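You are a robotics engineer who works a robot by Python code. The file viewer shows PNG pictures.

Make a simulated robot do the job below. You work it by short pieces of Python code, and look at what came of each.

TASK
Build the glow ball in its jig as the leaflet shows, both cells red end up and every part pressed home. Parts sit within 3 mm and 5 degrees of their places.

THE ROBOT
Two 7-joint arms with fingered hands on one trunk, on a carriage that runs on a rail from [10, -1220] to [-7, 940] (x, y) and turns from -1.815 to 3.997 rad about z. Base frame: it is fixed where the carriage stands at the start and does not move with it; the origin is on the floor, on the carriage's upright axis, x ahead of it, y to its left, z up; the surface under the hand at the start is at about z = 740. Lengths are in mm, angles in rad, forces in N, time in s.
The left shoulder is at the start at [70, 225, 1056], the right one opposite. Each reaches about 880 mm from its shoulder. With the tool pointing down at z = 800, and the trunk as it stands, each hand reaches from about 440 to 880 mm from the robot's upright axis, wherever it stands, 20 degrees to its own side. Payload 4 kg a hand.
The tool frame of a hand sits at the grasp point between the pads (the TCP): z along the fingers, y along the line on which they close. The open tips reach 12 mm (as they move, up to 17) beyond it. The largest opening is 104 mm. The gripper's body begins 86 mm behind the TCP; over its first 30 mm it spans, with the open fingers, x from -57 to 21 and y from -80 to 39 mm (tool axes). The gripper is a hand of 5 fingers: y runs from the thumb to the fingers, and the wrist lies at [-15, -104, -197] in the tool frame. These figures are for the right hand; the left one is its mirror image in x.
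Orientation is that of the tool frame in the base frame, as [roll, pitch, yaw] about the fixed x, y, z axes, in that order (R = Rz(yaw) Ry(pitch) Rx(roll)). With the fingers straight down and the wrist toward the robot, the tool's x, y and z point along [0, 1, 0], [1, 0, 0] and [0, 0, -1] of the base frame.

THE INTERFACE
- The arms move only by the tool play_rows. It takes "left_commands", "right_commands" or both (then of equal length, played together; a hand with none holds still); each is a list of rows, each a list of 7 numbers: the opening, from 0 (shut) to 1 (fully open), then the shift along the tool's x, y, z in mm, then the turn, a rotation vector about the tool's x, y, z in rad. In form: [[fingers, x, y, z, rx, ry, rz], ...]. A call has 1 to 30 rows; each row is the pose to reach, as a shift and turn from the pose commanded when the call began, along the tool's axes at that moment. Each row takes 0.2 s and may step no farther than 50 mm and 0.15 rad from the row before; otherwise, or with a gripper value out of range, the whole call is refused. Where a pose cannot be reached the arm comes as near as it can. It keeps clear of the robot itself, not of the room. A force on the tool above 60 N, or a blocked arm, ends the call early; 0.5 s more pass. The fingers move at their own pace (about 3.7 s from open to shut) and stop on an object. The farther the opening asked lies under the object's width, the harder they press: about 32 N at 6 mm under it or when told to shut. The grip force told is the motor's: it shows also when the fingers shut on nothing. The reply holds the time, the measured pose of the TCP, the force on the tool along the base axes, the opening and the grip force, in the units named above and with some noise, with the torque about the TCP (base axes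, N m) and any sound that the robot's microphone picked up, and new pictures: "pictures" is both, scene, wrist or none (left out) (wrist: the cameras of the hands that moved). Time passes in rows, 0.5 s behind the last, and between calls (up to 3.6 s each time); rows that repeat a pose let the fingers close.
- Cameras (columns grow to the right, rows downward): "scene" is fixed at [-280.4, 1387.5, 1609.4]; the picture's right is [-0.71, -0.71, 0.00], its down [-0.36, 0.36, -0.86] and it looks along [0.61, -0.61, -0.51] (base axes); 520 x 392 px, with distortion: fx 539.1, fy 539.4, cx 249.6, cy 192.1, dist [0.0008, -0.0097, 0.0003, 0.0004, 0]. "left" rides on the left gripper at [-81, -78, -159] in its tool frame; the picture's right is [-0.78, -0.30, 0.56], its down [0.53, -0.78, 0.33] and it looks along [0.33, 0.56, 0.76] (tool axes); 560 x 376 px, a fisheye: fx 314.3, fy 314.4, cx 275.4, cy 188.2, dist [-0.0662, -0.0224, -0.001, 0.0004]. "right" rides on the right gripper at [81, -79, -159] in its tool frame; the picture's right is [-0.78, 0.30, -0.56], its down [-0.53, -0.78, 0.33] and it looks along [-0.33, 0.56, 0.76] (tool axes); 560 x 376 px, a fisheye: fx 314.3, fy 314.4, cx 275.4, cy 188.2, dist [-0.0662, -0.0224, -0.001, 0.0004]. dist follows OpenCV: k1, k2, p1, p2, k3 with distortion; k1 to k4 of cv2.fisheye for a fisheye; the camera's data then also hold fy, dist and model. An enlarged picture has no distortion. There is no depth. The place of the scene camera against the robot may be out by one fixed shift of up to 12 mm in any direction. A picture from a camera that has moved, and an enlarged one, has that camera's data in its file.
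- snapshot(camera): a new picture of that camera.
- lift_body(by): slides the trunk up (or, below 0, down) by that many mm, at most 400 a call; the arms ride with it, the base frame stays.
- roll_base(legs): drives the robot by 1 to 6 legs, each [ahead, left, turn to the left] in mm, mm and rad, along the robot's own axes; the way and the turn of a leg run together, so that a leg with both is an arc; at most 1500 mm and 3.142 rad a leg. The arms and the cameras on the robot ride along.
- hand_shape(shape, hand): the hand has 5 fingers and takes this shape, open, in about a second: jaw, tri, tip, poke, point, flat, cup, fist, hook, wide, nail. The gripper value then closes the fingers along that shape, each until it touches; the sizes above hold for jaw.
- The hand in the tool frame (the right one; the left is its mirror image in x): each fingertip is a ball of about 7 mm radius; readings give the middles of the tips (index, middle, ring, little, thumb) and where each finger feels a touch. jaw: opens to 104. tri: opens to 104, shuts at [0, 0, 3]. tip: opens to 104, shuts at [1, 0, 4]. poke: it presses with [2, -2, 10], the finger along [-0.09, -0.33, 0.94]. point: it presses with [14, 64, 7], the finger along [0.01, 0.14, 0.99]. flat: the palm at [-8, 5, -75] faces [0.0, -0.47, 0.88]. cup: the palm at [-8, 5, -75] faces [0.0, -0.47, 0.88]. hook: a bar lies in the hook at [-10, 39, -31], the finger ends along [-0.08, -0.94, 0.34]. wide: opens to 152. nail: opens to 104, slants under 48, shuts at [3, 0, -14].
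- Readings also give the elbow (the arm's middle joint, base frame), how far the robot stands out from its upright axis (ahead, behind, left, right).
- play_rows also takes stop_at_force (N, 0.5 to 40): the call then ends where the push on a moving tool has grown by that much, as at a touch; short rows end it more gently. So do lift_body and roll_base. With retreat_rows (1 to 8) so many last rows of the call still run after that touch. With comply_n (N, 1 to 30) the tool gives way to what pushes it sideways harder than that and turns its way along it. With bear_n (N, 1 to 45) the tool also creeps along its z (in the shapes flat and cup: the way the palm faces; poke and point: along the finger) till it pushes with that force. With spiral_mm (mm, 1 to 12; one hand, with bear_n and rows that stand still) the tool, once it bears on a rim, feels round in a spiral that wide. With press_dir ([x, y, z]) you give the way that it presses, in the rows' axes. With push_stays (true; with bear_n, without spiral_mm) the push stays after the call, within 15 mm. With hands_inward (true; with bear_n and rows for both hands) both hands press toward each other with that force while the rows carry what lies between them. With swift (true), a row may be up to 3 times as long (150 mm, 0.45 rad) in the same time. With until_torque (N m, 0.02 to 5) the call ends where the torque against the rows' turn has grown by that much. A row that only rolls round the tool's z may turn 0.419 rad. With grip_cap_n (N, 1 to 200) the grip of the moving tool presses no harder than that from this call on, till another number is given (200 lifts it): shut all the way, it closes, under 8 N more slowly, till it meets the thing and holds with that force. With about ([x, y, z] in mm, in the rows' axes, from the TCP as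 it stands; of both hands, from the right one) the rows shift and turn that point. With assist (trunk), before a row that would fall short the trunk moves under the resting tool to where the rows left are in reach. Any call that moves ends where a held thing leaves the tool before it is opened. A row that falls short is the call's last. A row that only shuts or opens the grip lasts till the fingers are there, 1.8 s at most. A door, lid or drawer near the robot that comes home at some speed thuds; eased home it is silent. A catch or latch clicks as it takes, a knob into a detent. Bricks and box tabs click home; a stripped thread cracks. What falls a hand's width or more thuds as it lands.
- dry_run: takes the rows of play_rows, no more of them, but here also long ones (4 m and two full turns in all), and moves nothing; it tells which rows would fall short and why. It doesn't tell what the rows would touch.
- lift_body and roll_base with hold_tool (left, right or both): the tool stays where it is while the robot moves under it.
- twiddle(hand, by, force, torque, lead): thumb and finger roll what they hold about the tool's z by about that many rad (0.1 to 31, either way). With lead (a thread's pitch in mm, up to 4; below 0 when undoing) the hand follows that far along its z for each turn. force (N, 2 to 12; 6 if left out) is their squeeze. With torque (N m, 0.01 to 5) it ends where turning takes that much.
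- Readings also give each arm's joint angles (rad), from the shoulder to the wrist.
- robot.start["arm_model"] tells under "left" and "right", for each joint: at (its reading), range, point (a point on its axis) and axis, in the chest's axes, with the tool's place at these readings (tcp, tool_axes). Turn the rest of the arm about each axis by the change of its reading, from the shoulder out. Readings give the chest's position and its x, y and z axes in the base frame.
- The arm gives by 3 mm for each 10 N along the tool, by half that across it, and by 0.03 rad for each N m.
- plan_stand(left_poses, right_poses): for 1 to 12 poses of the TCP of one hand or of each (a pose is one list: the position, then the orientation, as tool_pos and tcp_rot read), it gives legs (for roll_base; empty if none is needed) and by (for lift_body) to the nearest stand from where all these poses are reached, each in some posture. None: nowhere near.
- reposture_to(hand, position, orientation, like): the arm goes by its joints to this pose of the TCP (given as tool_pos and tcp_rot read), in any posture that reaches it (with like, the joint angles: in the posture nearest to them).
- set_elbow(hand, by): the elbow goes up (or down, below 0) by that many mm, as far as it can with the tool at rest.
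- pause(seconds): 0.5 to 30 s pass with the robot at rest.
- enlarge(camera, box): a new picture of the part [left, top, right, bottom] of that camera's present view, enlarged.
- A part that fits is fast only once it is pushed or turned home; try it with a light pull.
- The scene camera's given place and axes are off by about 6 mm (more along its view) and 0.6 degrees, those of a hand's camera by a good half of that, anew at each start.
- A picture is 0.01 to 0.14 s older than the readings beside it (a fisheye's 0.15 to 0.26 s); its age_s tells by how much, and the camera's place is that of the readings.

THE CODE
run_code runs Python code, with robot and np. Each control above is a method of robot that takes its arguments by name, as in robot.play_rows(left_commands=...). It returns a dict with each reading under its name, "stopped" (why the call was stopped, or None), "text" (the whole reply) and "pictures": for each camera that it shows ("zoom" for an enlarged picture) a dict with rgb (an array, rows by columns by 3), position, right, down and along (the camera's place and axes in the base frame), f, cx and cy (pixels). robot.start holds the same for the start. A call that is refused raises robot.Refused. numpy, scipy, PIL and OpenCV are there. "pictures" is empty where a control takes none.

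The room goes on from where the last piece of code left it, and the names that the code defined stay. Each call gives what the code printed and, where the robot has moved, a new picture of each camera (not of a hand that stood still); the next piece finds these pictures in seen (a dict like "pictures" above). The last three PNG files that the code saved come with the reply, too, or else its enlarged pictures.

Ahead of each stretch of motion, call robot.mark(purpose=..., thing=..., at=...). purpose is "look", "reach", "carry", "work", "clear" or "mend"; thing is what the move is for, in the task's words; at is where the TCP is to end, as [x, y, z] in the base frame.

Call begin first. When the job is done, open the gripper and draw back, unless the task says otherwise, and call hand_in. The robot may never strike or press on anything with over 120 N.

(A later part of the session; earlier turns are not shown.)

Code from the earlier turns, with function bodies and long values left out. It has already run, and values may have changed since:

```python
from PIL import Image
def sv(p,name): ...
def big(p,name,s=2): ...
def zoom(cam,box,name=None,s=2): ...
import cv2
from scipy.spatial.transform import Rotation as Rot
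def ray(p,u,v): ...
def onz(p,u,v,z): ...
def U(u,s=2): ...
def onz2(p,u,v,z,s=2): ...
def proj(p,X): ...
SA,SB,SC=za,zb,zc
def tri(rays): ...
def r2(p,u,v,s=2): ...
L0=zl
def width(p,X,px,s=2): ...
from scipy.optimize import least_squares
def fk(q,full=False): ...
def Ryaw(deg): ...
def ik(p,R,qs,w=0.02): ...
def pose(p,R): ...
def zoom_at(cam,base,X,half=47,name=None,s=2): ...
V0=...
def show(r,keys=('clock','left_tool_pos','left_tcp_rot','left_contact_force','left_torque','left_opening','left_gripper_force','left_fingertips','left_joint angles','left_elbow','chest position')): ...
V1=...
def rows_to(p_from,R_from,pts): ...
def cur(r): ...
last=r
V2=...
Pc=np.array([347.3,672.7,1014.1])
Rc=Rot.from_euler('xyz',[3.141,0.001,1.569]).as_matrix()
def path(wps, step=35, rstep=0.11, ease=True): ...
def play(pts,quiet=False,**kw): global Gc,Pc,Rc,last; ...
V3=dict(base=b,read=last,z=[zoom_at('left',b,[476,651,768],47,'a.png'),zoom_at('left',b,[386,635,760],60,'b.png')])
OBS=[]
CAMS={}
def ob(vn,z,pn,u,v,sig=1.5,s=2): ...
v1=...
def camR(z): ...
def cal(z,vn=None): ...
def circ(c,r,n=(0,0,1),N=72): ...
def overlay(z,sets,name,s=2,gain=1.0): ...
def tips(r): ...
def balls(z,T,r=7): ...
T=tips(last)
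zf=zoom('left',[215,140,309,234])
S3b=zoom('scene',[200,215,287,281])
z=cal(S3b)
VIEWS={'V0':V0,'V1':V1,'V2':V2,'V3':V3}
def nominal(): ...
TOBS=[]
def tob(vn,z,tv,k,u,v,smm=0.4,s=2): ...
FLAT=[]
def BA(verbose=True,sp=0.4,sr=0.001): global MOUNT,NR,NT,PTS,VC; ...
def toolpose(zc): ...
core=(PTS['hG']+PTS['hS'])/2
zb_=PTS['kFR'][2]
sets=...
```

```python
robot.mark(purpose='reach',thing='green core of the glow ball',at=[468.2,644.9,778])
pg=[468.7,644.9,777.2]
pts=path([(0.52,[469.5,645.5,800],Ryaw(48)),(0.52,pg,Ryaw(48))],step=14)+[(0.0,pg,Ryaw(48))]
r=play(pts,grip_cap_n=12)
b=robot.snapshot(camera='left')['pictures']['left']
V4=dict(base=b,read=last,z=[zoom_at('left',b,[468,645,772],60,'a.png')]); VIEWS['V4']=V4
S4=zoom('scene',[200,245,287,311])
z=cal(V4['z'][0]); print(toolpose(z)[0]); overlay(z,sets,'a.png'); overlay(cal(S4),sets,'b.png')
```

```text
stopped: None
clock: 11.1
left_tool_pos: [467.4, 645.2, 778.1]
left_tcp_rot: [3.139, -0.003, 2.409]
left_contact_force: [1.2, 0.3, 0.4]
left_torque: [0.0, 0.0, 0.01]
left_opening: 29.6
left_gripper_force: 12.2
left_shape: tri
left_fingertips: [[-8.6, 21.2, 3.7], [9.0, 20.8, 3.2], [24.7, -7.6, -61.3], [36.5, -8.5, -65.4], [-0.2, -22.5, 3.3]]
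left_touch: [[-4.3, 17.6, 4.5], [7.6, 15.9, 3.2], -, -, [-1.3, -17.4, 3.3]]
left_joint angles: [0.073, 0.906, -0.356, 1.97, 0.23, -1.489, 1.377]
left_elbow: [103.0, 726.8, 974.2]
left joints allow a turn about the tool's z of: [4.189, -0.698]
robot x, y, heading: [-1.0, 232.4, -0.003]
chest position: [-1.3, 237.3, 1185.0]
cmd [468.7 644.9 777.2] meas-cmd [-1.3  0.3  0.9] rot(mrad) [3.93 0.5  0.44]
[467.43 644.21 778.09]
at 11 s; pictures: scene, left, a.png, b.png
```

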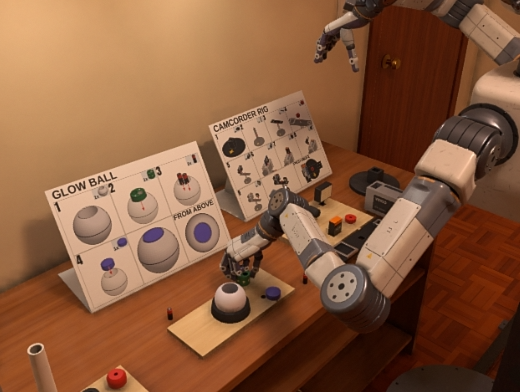

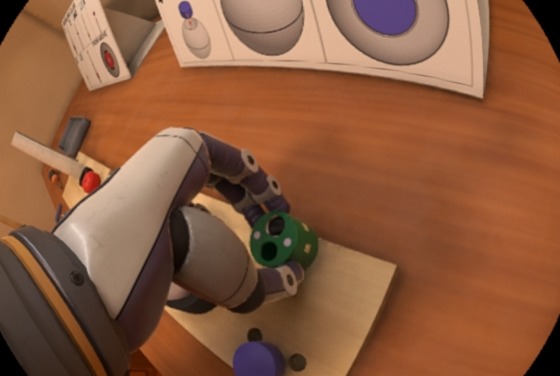

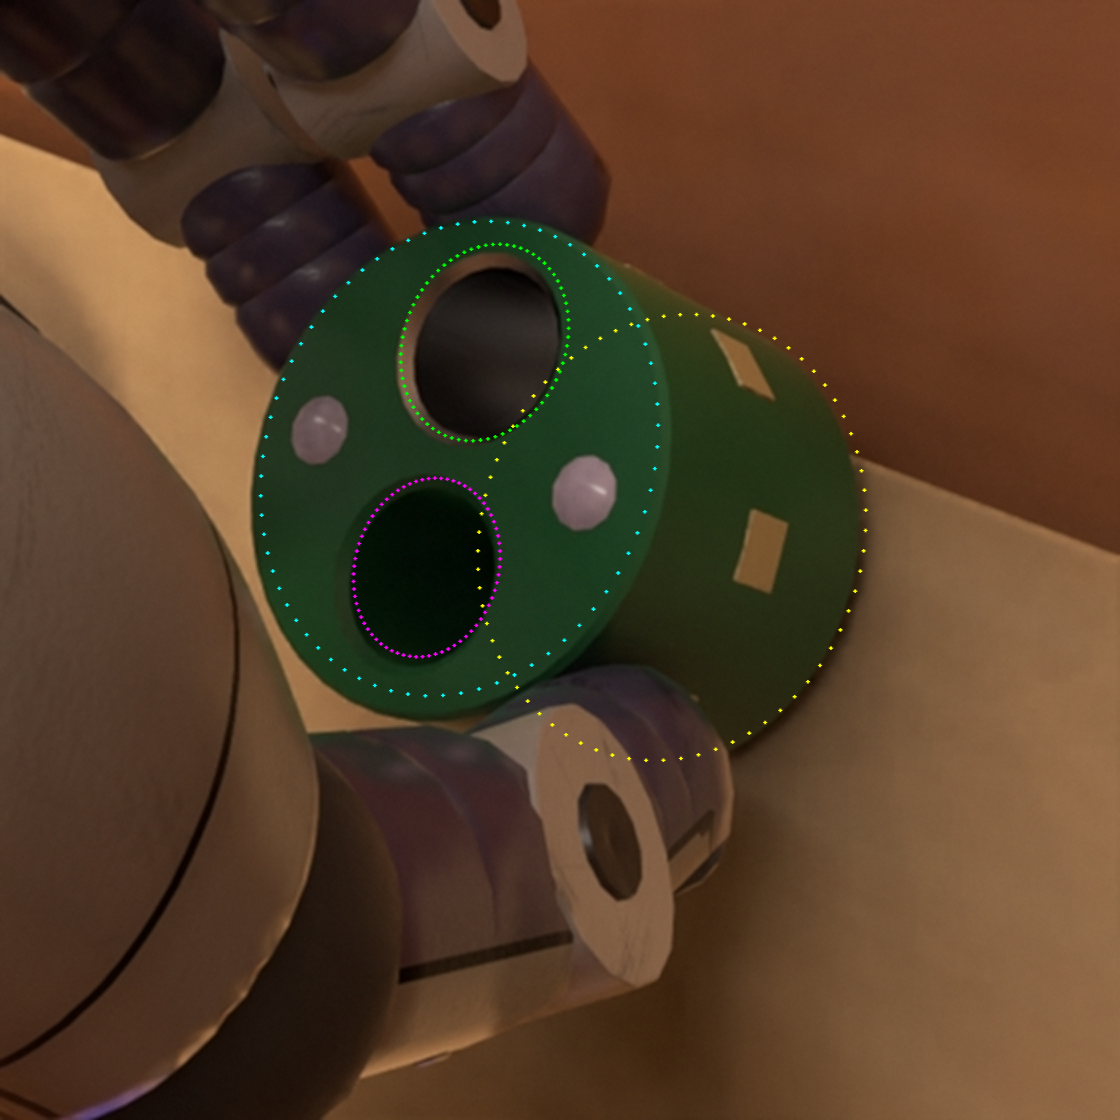

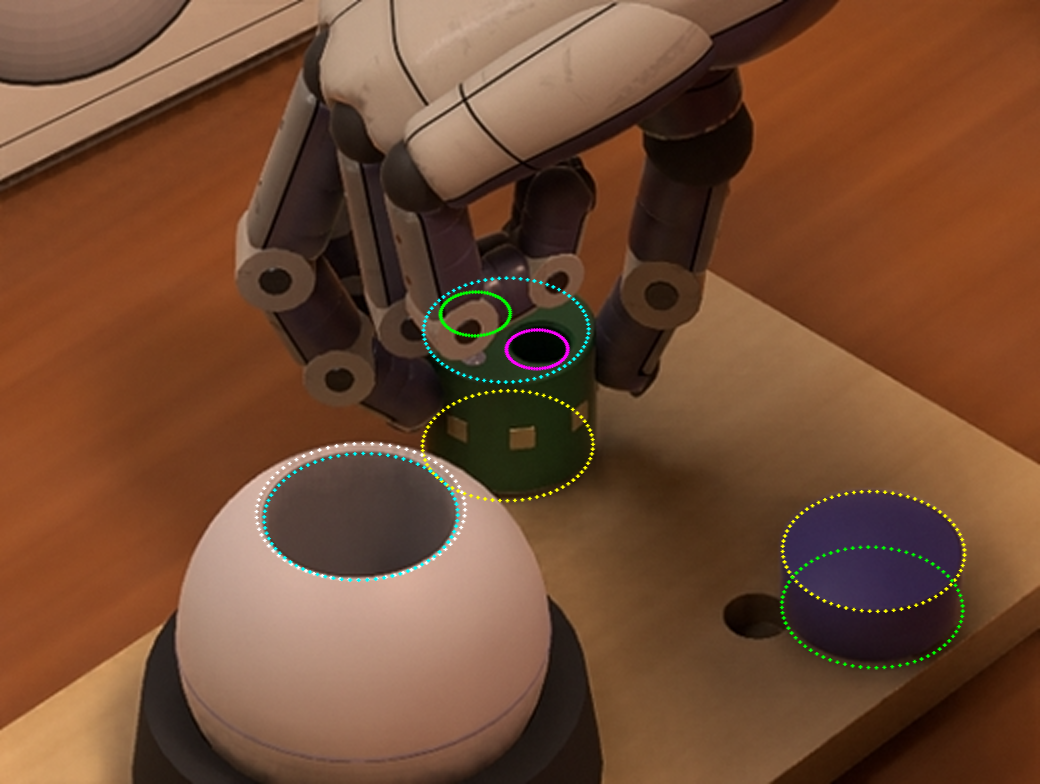

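```python
def calshots(V,names):
    b=cal(V['base']); V['c']={}
    for n in names:
        X=PTS[n] if n in PTS else EXTRA[n]
        u,v=proj(b,X)[0]
        if 10<u<550 and 10<v<366: V['c'][n]=zoom_at('left',b,X,47)
EXTRA={'lfR':onz2(cal(V3['z'][3],'V3'),338,607,748)}
calshots(V4,['kFR','bh1','lfR'])
robot.mark(purpose='carry',thing='green core into the ball',at=[418.4,732.7,827])
r=play(path([(0,[467,648,815],Ryaw(42)),(0,[445,690,860],Ryaw(0)),(0,[420,730,855],Ryaw(-44)),(0,[418.6,732.7,847.5],Ryaw(-48))],step=25,rstep=0.12))
b=robot.snapshot(camera='left')['pictures']['left']
V5=dict(base=b,read=last,z=[zoom_at('left',cal(b),[418,733,830],60)]); VIEWS['V5']=V5
S5=zoom('scene',[187,245,274,311])
z=cal(V5['z'][0]); print(toolpose(z)[0]); 
rimsets=[circ(PTS['rim'],19.8),circ(PTS['rim']-[0,0,1.3],18.4)]
overlay(z,rimsets,'a.png'); overlay(cal(S5),rimsets,'b.png')
```

```text
stopped: None
clock: 15.5
left_tool_pos: [417.8, 732.8, 848.8]
left_tcp_rot: [-3.137, -0.003, 0.737]
left_contact_force: [-0.1, 0.0, 0.1]
left_torque: [0.01, 0.02, 0.01]
left_opening: 28.6
left_gripper_force: 11.8
left_shape: tri
left_fingertips: [[-8.9, 19.8, 3.9], [9.1, 20.8, 3.8], [24.9, -4.0, -65.9], [36.5, -6.0, -71.0], [-0.2, -22.5, 3.3]]
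left_touch: [[-4.5, 16.8, 3.9], [7.3, 15.4, 4.3], -, -, [-1.5, -17.9, 3.4]]
left_joint angles: [-0.621, 1.372, 0.379, 1.635, 1.965, -0.955, -1.094]
left_elbow: [48.9, 796.5, 1127.3]
left joints allow a turn about the tool's z of: [2.443, -3.491]
robot x, y, heading: [-1.0, 232.4, -0.003]
chest position: [-1.1, 237.3, 1185.1]
cmd [418.6 732.7 847.5] meas-cmd [-0.8  0.1  1.3] rot(mrad) [5.42 0.85 3.97]
[417.23 732.43 847.6 ]
at 15 s; pictures: scene, left, a.png, b.png
```

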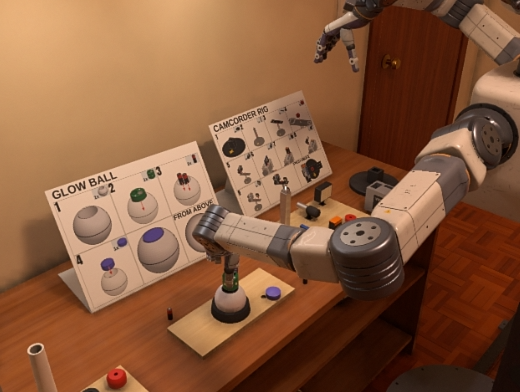

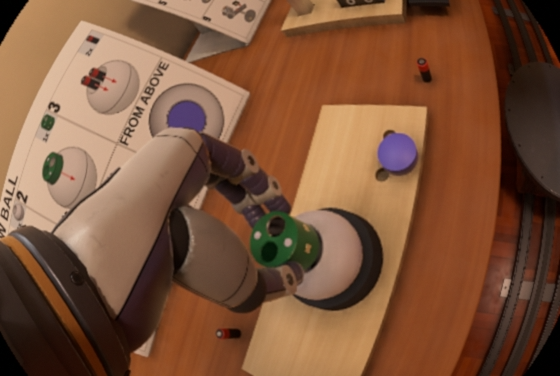

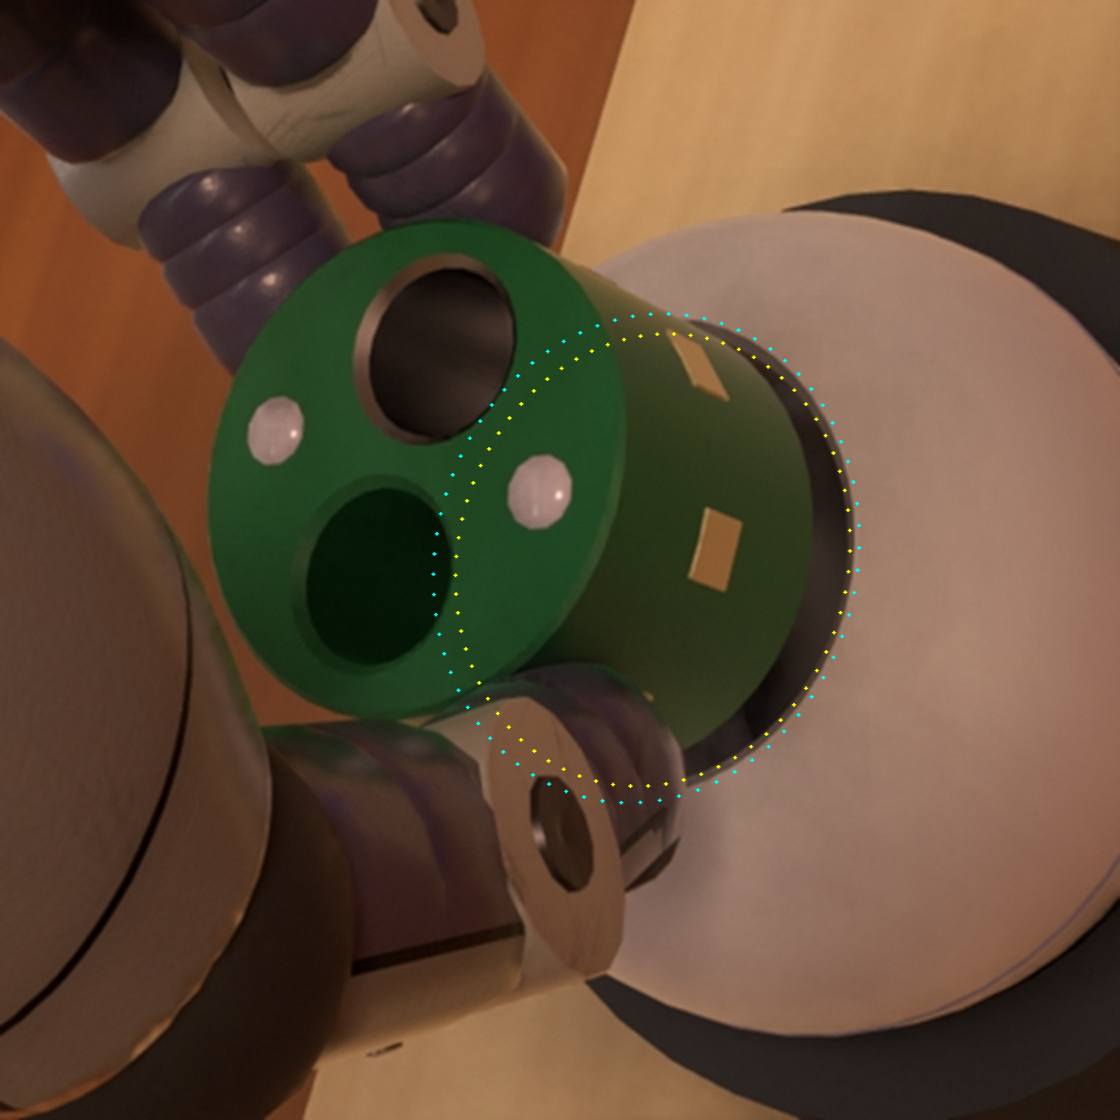

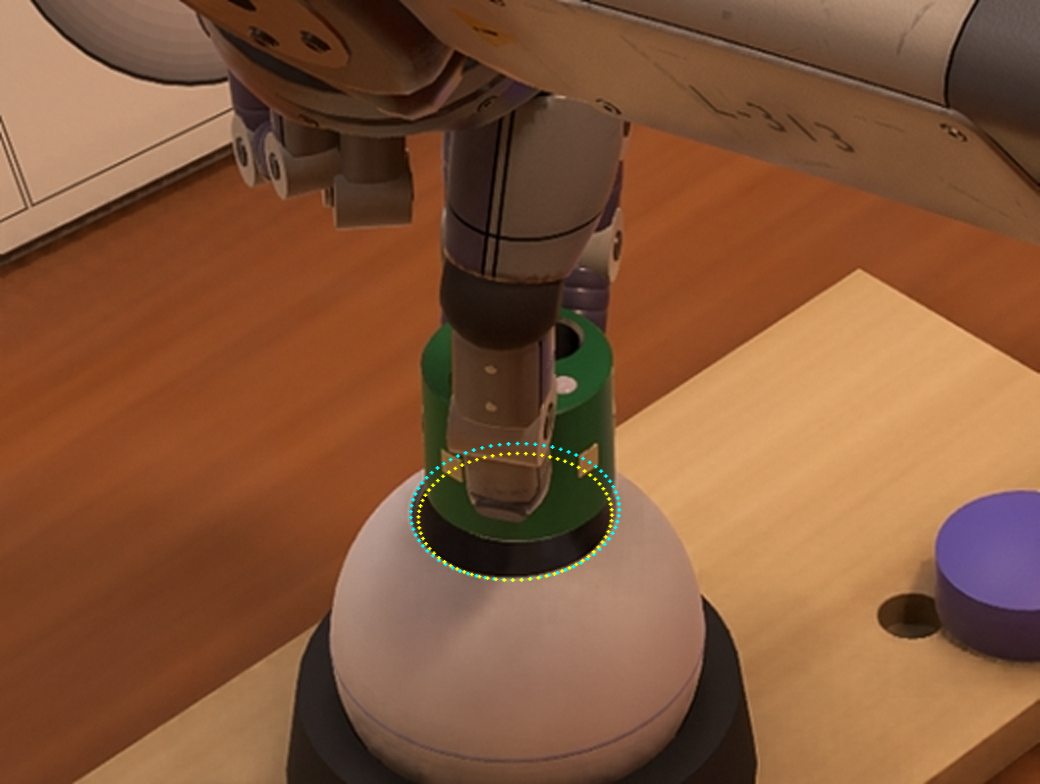

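```python
from scipy.ndimage import map_coordinates, gaussian_filter
def snap(z,uv,nrm,k=6,w=(0.3,0.59,0.11),sign=0,sig=1.0):
    g=gaussian_filter(z['rgb'].astype(float)@np.array(w),sig)
    t=np.arange(-k,k+.01,0.25); out=[];st=[]
    for p,n in zip(uv,nrm):
        P=p+np.outer(t,n)
        if P.min()<1 or P[:,0].max()>g.shape[1]-2 or P[:,1].max()>g.shape[0]-2: out.append([np.nan]*2); st.append(0); continue
        d=map_coordinates(g,(P+0.5*n)[:,::-1].T,order=1)-map_coordinates(g,(P-0.5*n)[:,::-1].T,order=1)
        d=np.abs(d) if sign==0 else sign*d
        i=np.argmax(d); m=(np.abs(t-t[i])<=1.5); ww=np.maximum(d[m]-0.5*d[i],1e-9)
        out.append(p+n*(t[m]@ww/ww.sum())); st.append(d[i])
    return np.array(out),np.array(st)
def corner(z,zc,X,dirs,L=18,k=9):
    lines=[]
    for a,b in (dirs,dirs[::-1]):
        a=np.array(a,float); b=np.array(b,float)
        P=X+np.outer(np.linspace(2.5,L,25),a); uv=proj(zc,P); t=uv[-1]-uv[0]; t/=np.linalg.norm(t); n=np.array([-t[1],t[0]])
        if (proj(zc,P[0]+b)[0]-uv[0])@n<0: n=-n
        e,s=snap(z,uv,[n]*len(uv),k,sign=1); e=e[s>0.5*np.median(s)]
        vx,vy,x0,y0=cv2.fitLine(e.astype(np.float32),cv2.DIST_HUBER,0.3,0.01,0.01).ravel()
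        lines.append(np.cross([x0,y0,1],[x0+vx,y0+vy,1.]))
    c=np.cross(*lines); return c[:2]/c[2]
KD={'kFR':([-1,0,0],[0,1,0]),'kNR':([1,0,0],[0,1,0]),'kFL':([-1,0,0],[0,-1,0]),'kNL':([1,0,0],[0,-1,0])}
def fitcirc(z,zc,c,r,k=6,w=(0.3,0.59,0.11),sign=0,arc=None,free_r=False,it=2,thr=0.4,n=(0,0,1)):
    c=np.array(c,float)
    for _ in range(it):
        P=circ(c,r,n,N=90); uv=proj(zc,P); t=np.roll(uv,-1,0)-np.roll(uv,1,0); t/=np.linalg.norm(t,axis=1)[:,None]; nn=np.stack([-t[:,1],t[:,0]],1)
        nn*=np.sign(((uv-uv.mean(0))*nn).sum(1))[:,None]
        e,s=snap(z,uv,nn,k,w,sign); ok=np.isfinite(e[:,0])
        if arc is not None:
            az=np.degrees(np.arctan2(P[:,1]-c[1],P[:,0]-c[0])); ok&=np.any([(az-a0)%360<(a1-a0)%360 for a0,a1 in arc],0)
        ok&=s>thr*np.median(s[ok])
        Q=np.array([onz(zc,u,v,c[2]) for u,v in e[ok]])[:,:2]
        f=lambda x: np.linalg.norm(Q-x[:2],axis=1)-(x[2] if free_r else r)
        s_=least_squares(f,[c[0],c[1],r],loss='cauchy',f_scale=0.1); c[:2]=s_.x[:2]; r=s_.x[2] if free_r else r; k=max(3,k*0.6)
    return c,r,float(np.median(np.abs(s_.fun)))
def montage(items,name,h=70,s=3):
    ims=[]
    for z,uv,lab in items:
        M=np.array([[s,0,-(uv[0]-h)*s],[0,s,-(uv[1]-h)*s]],float); im=cv2.warpAffine(z['rgb'],M,(2*h*s,2*h*s),flags=cv2.INTER_CUBIC)
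        cv2.drawMarker(im,(h*s,h*s),(0,255,255),cv2.MARKER_CROSS,12,1); cv2.putText(im,lab,(5,20),0,0.7,(255,255,255),2); ims.append(im)
    while len(ims)%3: ims.append(np.zeros_like(ims[0]))
    Image.fromarray(np.vstack([np.hstack(ims[i:i+3]) for i in range(0,len(ims),3)])).save(name)
RED=(1,-0.5,-0.5); BLUE=(-0.5,-0.3,0.8)
def auto(vn,z,n,k=9):
    zc=cal(z,vn if vn in VC else None)
    if n in KD: uv=corner(z,zc,PTS[n],KD[n],k=k); q=''
    else:
        if n=='bh1': c,r,q=fitcirc(z,zc,PTS[n],6.9,k,sign=1,free_r=True)
        elif n=='cap': c,r,q=fitcirc(z,zc,PTS[n],18.1,min(k,6),w=(0,0,1),free_r=True)
        elif n in('t1','t2'): c,r,q=fitcirc(z,zc,PTS[n],5.0,min(k,5),w=RED,sign=1,free_r=True,it=3)
        uv=proj(zc,c)[0]; q=' r%.2f q%.2f'%(r,q)
    ob(vn,z,n,uv[0],uv[1],0.5,1); return (z,uv,vn+' '+n+q)
PTS['t1']=PTS['c1']-[0,0,1]; PTS['t2']=PTS['c2']-[0,0,1]
calshots(V5,['kFR','kNR','t1','t2','cap','lfR'])
it=[auto('V5',V5['c'][n],n) for n in ['kFR','kNR','t1','t2','cap']]+[auto('V4',V4['c'][n],n) for n in ['kFR','bh1']]
it+=[(V['c']['lfR'],proj(cal(V['c']['lfR']),EXTRA['lfR'])[0],'lf') for V in (V4,V5)]
montage(it,'a.png')
it2=[auto('V2',V2['z'][i],n) for i,n in [(0,'kFR'),(0,'bh1'),(1,'t1'),(1,'kNR'),(1,'cap'),(2,'t2')]]+[auto('V3',V3['z'][2],'kFR'),auto('V3',V3['z'][1],'bh1')]+[auto('S',z,n,4) for z,n in [(SB,'kFR'),(SB,'kNR'),(SC,'kFL'),(SB,'t1'),(SC,'t2'),(SA,'cap')]]
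montage(it2,'b.png',h=50)
```

```text
at 15 s; pictures: a.png, b.png
```

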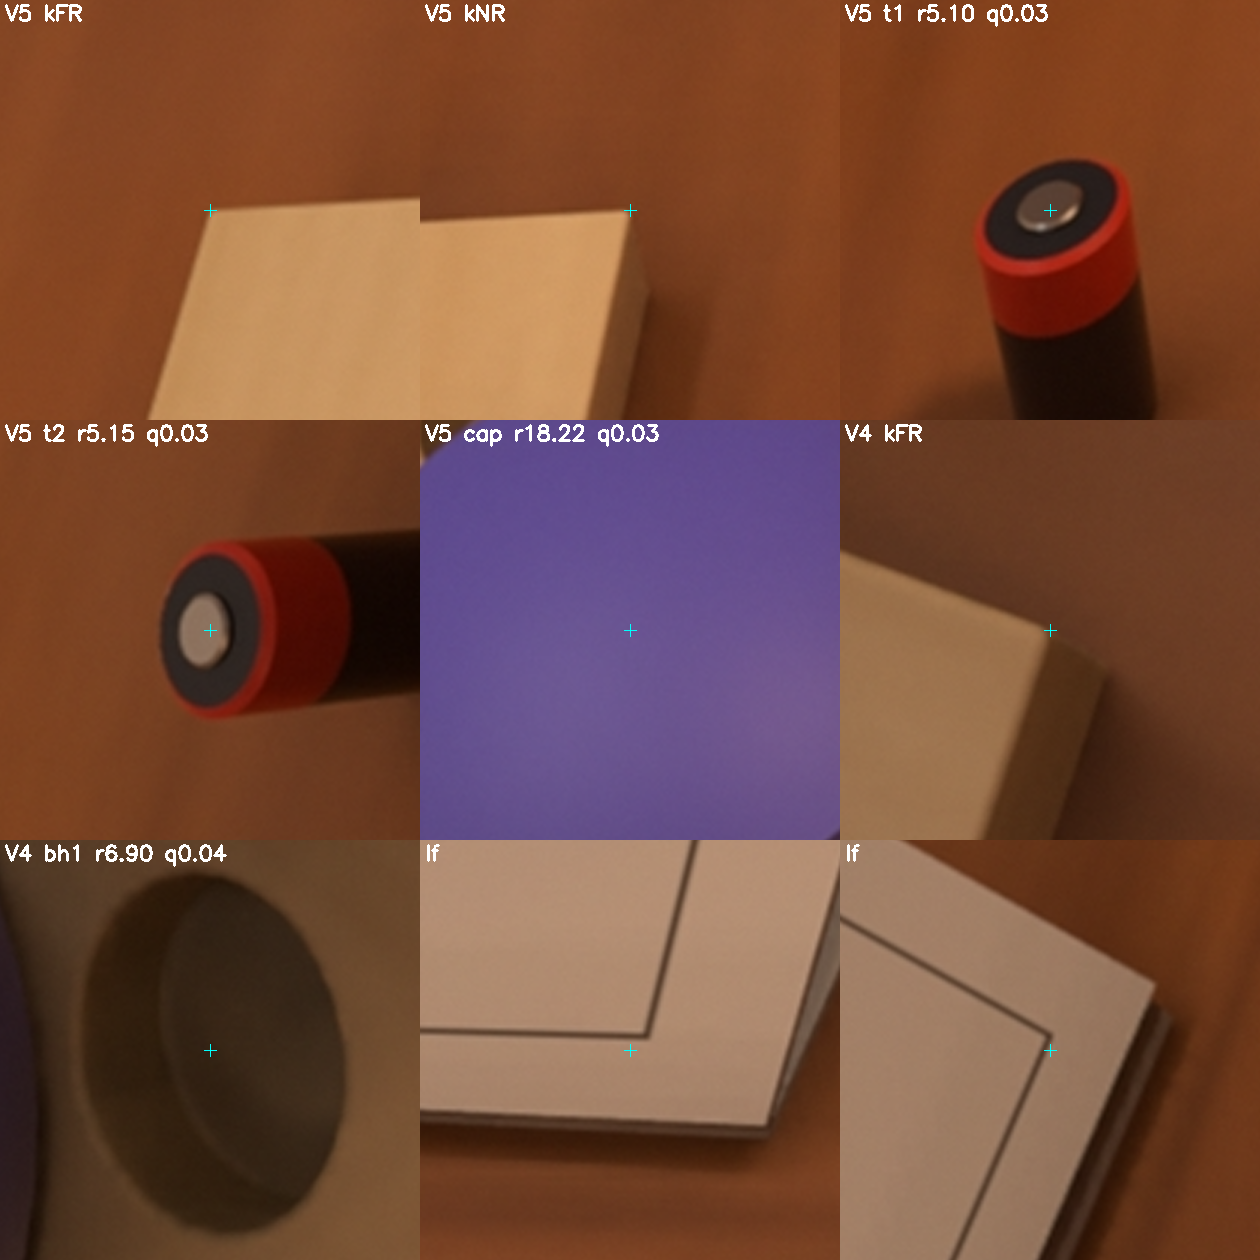

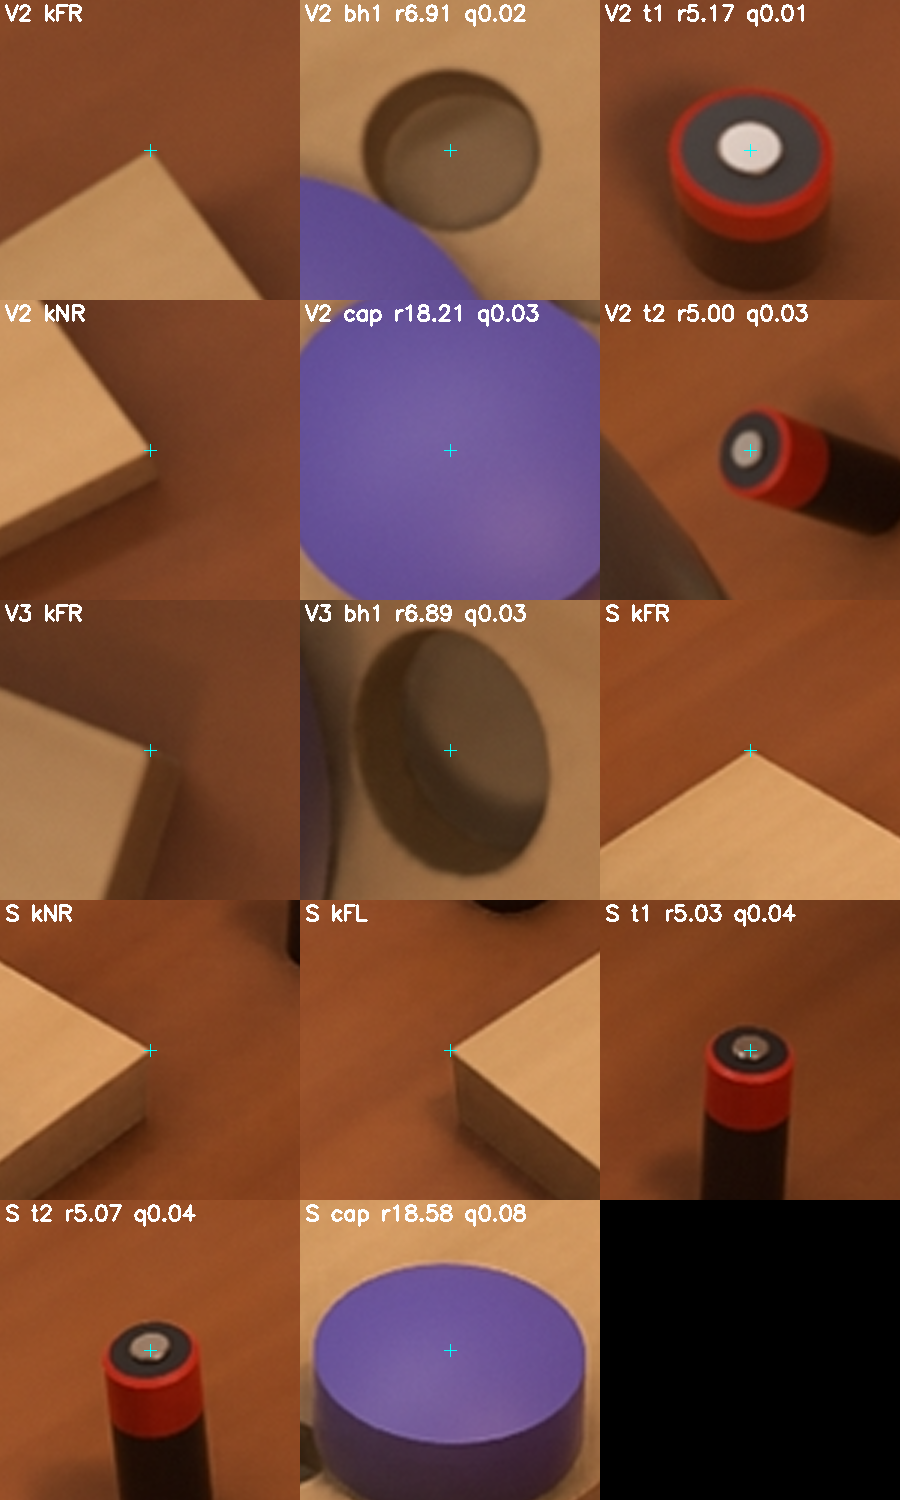

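```python
for (z,uv,_),vn,d in zip(it[-2:],['V4','V5'],[(18,-14),(1,-15)]): ob(vn,z,'lfR',uv[0]+d[0]/3,uv[1]+d[1]/3,0.7,1)
ob('S',SA,'cap',871.5,372)
def fitsphere(z,zc,c,r=35.5,k=8):
    c=np.array(c,float)
    for _ in range(3):
        d=c-zc['position']; D=np.linalg.norm(d); d/=D
        P=circ(c-d*r*r/D,r*np.sqrt(1-r*r/D/D),d,120); uv=proj(zc,P); nn=uv-uv.mean(0); nn/=np.linalg.norm(nn,axis=1)[:,None]
        e,s=snap(z,uv,nn,k,(0,0,1),-1); ok=np.isfinite(e[:,0]); ok&=s>0.4*np.percentile(s[ok],70)
        Dd=np.array([ray(zc,u,v)[1] for u,v in e[ok]])
        f=lambda x: np.linalg.norm(np.cross(Dd,np.array([x[0],x[1],c[2]])-zc['position']),axis=1)-x[2]
        s_=least_squares(f,[c[0],c[1],r],loss='cauchy',f_scale=0.1); c[:2]=s_.x[:2]; r=s_.x[2]; k=max(3,k*.6)
    return c,r,np.median(np.abs(s_.fun))
PTS['ball']=PTS['rim']-[0,0,29.5]
for vn,z in [('S',SA),('V2',V2['z'][2]),('V5',V5['z'][0]),('V0',V0['z'][1])]:
    zc=cal(z,vn if vn in VC else None); c,r_,q=fitsphere(z,zc,PTS['ball']); print(vn,c,r_,q); uv=proj(zc,c)[0]; ob(vn,z,'ball',uv[0],uv[1],0.6,1)
FLAT=[['t1','t2']]
BA()
for vn in ('V2','V3','V4','V5'):
    p,R=toolpose(cal(VIEWS[vn]['base'],vn)); print(vn,p,cur(VIEWS[vn]['read'])[0],Rot.from_matrix(R).as_euler('xyz').round(4).tolist())
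# cylinder fit from several pictures
def cyl_pts(x,zc,Rr,Lh,ch=(0.7,0.7)):
    top=np.array(x[:3]); a=np.array([x[3],x[4],1.]); a/=np.linalg.norm(a)
    v=zc['position']-top; v-=a*(v@a); D=np.linalg.norm(v); v/=D; w=np.cross(a,v); al=np.arccos(Rr/D)
    out=[]
    for sg in (1,-1):
        e=Rr*(np.cos(al)*v+sg*np.sin(al)*w); out.append(top+e-np.outer(np.linspace(ch[0]+1,Lh-ch[1]-1,24),a))
    t=np.linspace(-al*.9,al*.9,30); out.append(top-a*(Lh-ch[1])+Rr*(np.outer(np.cos(t),v)+np.outer(np.sin(t),w)))
    t=np.linspace(al*1.1,2*np.pi-al*1.1,30); out.append(top-a*ch[0]+Rr*(np.outer(np.cos(t),v)+np.outer(np.sin(t),w)))
    return out
def fitcyl(views,x,Rr,Lh,w,sign=-1,ch=(0.7,0.7),ks=(10,6,4,3),parts=None,minst=2.0):
    x=np.array(x,float)
    for k in ks:
        data=[]
        for j,zc in enumerate(views):
            cen=proj(zc,x[:3]-np.array([x[3],x[4],1])*Lh/2)[0]
            for i,P in enumerate(cyl_pts(x,zc,Rr,Lh,ch)):
                if parts and i not in parts[j]: continue
                uv=proj(zc,P); t=np.gradient(uv,axis=0); t/=np.linalg.norm(t,axis=1)[:,None]; nn=np.stack([-t[:,1],t[:,0]],1); nn*=np.sign(((uv-cen)*nn).sum(1))[:,None]
                sc=zc['f']/np.linalg.norm(zc['position']-x[:3])
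                e,s=snap(zc,uv,nn,max(2,k*sc/6),w,sign); ok=s>minst; data.append((zc,i,e[ok],nn[ok],ok,sc))
        def f(x): return np.concatenate([((proj(zc,cyl_pts(x,zc,Rr,Lh,ch)[i])[ok]-e)*nn).sum(1)/sc for zc,i,e,nn,ok,sc in data])
        s=least_squares(f,x,loss='cauchy',f_scale=0.1,x_scale=[1,1,1,.03,.03]); x=s.x
    return x,np.median(np.abs(s.fun)),[int(d[4].sum()) for d in data]
GREEN=(-0.7,1,-0.3)
vs=[cal(V5['z'][0],'V5'),cal(S5)]
for Rr,Lh,cb in [(17.75,30,1.),(17.9,30,1.5),(18,30,1.5),(17.9,30,1.)]:
    x,q,n=fitcyl(vs,[417.3,732.4,851.5,0,0],Rr,Lh,GREEN,ch=(0.7,cb)); print(Rr,cb,x[:3],np.degrees(x[3:]),q,n)
for zc,nm in zip(vs,'ab'): overlay(zc,cyl_pts(x,zc,Rr,Lh,(0.7,cb))+[circ(PTS['rim'],19.6)],nm+'.png')
```

```text
S [418.17 733.15 786.5 ] 35.94779132488016 0.0314285307670481
V2 [418.6  732.38 786.5 ] 35.810606683086625 0.05022427976582122
V5 [418.12 732.69 786.5 ] 35.73893702694229 0.04587572237868187
V0 [418.32 732.37 786.5 ] 35.93296321627871 0.06840277949771689
mount [ 0.26  2.8  -2.8   0.28  9.61  0.82] sd [0.39 0.45 0.62 1.85 1.59 2.48]
S [  3.82 -16.55  -1.5   -3.27 -10.6   -8.98]
V0 [ 0.24  0.91 -0.47 -1.61 -0.39 -0.37]
V1 [ 0.44 -1.84 -0.23 -1.86 -0.74  0.04]
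V2 [ 0.12  0.09  0.1  -0.21 -0.41  0.83]
V3 [-0.28 -0.45  0.16 -0.65  0.43 -0.37]
V4 [ 0.    0.61 -0.66  0.34 -0.06  0.3 ]
V5 [ 0.06 -0.1   0.37 -0.1  -0.7  -0.62]
ball [418.93 732.33 786.38] [0.36 0.34 0.51]
bh1 [394.73 607.59 752.19] [0.38 0.41 0.5 ]
c1 [365.02 528.15 770.24] [0.57 0.53 0.67]
c2 [505.52 841.15 770.57] [0.67 0.54 0.62]
cap [380.34 629.43 766.76] [0.36 0.4  0.55]
hG [460.26 643.84 782.13] [0.33 0.35 0.51]
hS [476.47 645.63 782.39] [0.34 0.36 0.52]
kFL [477.49 872.11 752.21] [0.7  0.57 0.5 ]
kFR [479.63 573.43 752.15] [0.45 0.41 0.5 ]
kNR [360.34 572.59 752.2 ] [0.45 0.48 0.5 ]
ledL [466.98 656.64 782.39] [0.33 0.35 0.52]
ledR [469.76 632.89 782.48] [0.35 0.36 0.51]
lfR [613.88 550.87 751.34] [0.77 0.65 0.7 ]
rim [418.62 732.43 816.32] [0.39 0.38 0.54]
t1 [365.02 528.17 769.47] [0.55 0.53 0.5 ]
t2 [505.75 841.01 769.46] [0.63 0.51 0.5 ]
rms 0.5441641888043649 [('V1', 'cap', array([-2.4, -1. ])), ('S', 'V3', array([-2.2, -1.9]))]
V2 [ 347.76  672.5  1014.08] [ 347.3  672.7 1014.3] [3.1409, -0.0003, 1.5703]
V3 [475.41 650.86 826.3 ] [475.4 651.  826.8] [3.1396, 0.0001, 2.4088]
V4 [467.43 645.03 777.53] [467.4 645.2 778.1] [3.1407, -0.0013, 2.4094]
V5 [417.56 732.2  848.11] [417.8 732.8 848.8] [-3.1393, -0.0027, 0.737]
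17.75 1.0 [417.47 731.87 853.66] [ 2.09 -1.66] 0.10771383077197147 [20, 10, 22, 30, 24, 24, 30, 17]
17.9 1.5 [417.45 731.96 853.32] [ 1.91 -1.08] 0.06536286038718157 [21, 10, 23, 30, 24, 24, 30, 18]
18 1.5 [417.13 732.   853.52] [ 1.2 -1.1] 0.09659540594375329 [22, 9, 22, 30, 24, 24, 30, 18]
17.9 1.0 [417.58 731.92 853.65] [ 2.17 -1.14] 0.09841327755240915 [21, 11, 23, 30, 24, 24, 30, 18]
at 15 s; pictures: a.png, b.png
```

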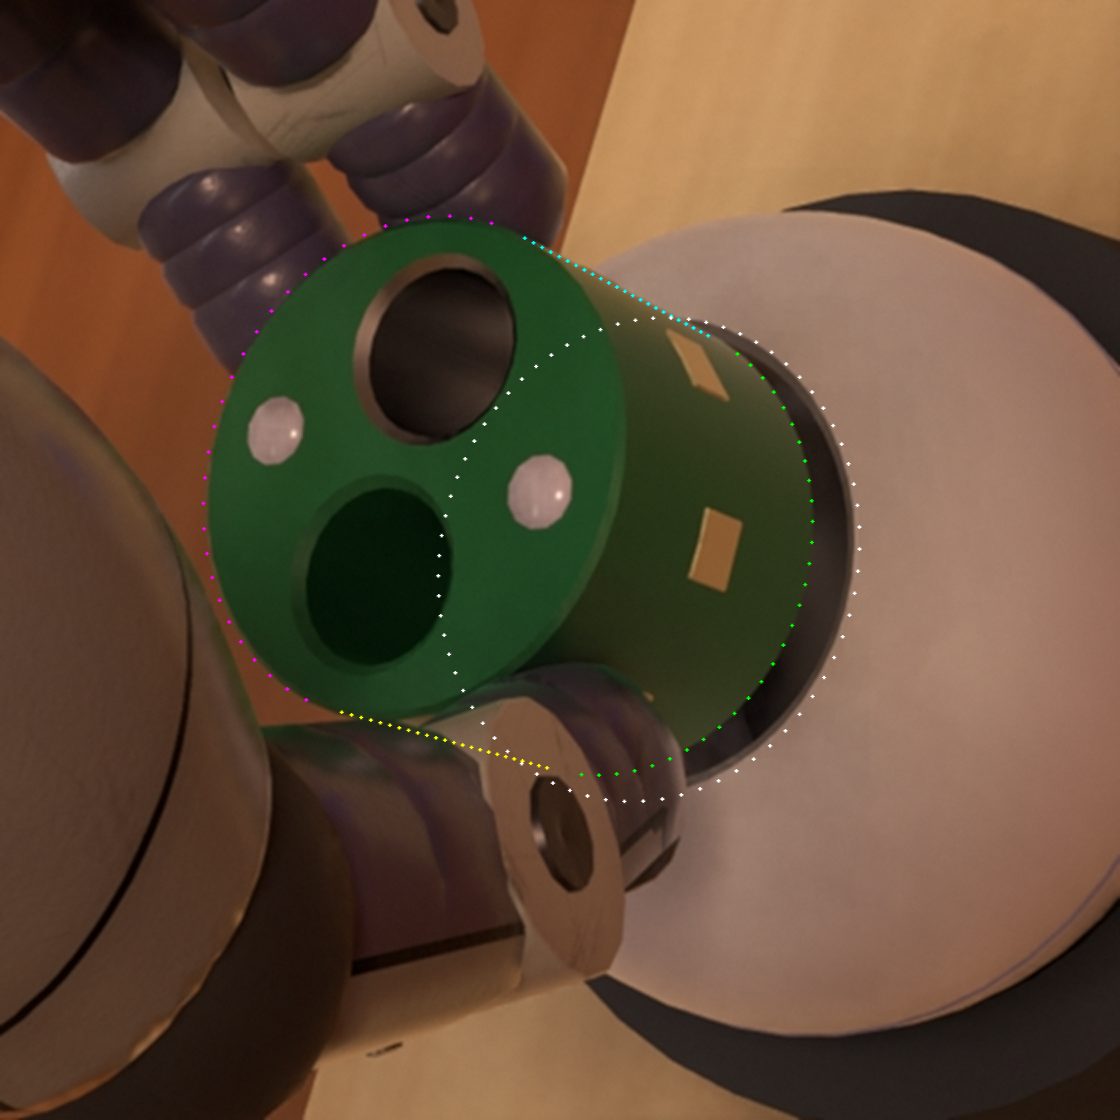

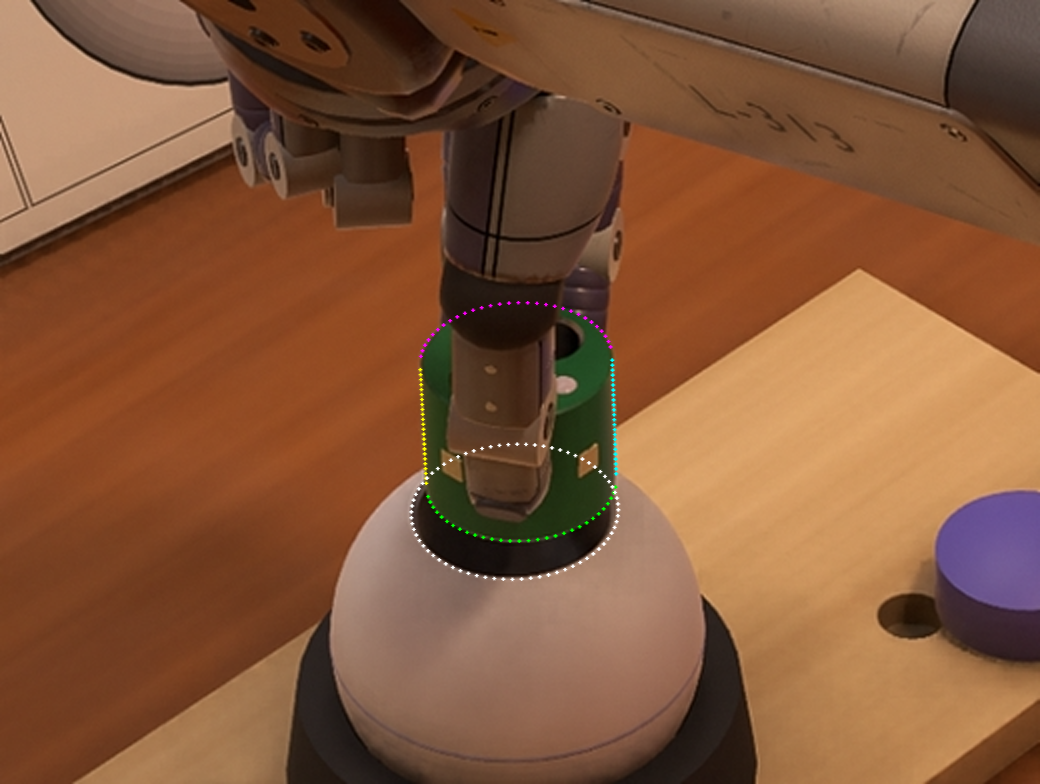

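```python
BORE=np.array([418.8,732.4,816.3])
a=np.array([np.radians(1.4),np.radians(-1.0),1]); a/=np.linalg.norm(a)
Rfix=Rot.from_rotvec(np.cross(a,[0,0,1])).as_matrix()
bot=np.array([416.55,732.5,823.1])
p1=np.array([BORE[0],BORE[1],bot[2]])+Rfix@(Pc-bot); R1=Rfix@Rc; print(p1)
pts=[(0,p1-[0,0,d],R1) for d in (2,4.5,7,10,13,16,19.5)]
r=play(pts,stop_at_force=6)
b=robot.snapshot(camera='left')['pictures']['left']
z=cal(zoom_at('left',cal(b),[418,733,820],60)); S6=zoom('scene',[187,245,274,311])
overlay(z,[],'a.png'); overlay(cal(S6),[],'b.png')
```

```text
[420.25 733.03 847.54]
stopped: None
clock: 17.2
left_tool_pos: [418.9, 734.2, 828.9]
left_tcp_rot: [3.116, -0.005, 0.737]
left_contact_force: [0.0, -0.6, -0.2]
left_torque: [-0.02, 0.01, 0.02]
left_opening: 28.5
left_gripper_force: 11.9
left_shape: tri
left_fingertips: [[-8.9, 19.8, 3.9], [9.3, 20.3, 2.5], [24.9, -4.0, -65.9], [36.5, -6.0, -71.0], [-0.2, -22.5, 3.3]]
left_touch: [[-5.5, 17.4, 3.6], [6.6, 15.0, 3.1], -, -, [-1.3, -17.7, 3.0]]
left_joint angles: [-0.538, 1.368, 0.243, 1.592, 2.021, -0.904, -1.175]
left_elbow: [52.1, 795.3, 1119.0]
left joints allow a turn about the tool's z of: [2.269, -3.491]
robot x, y, heading: [-1.0, 232.4, -0.003]
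chest position: [-1.2, 237.3, 1185.1]
cmd [420.25 733.03 828.04] meas-cmd [-1.35  1.17  0.86] rot(mrad) [1.77 3.59 3.89]
at 17 s; pictures: scene, left, a.png, b.png
```

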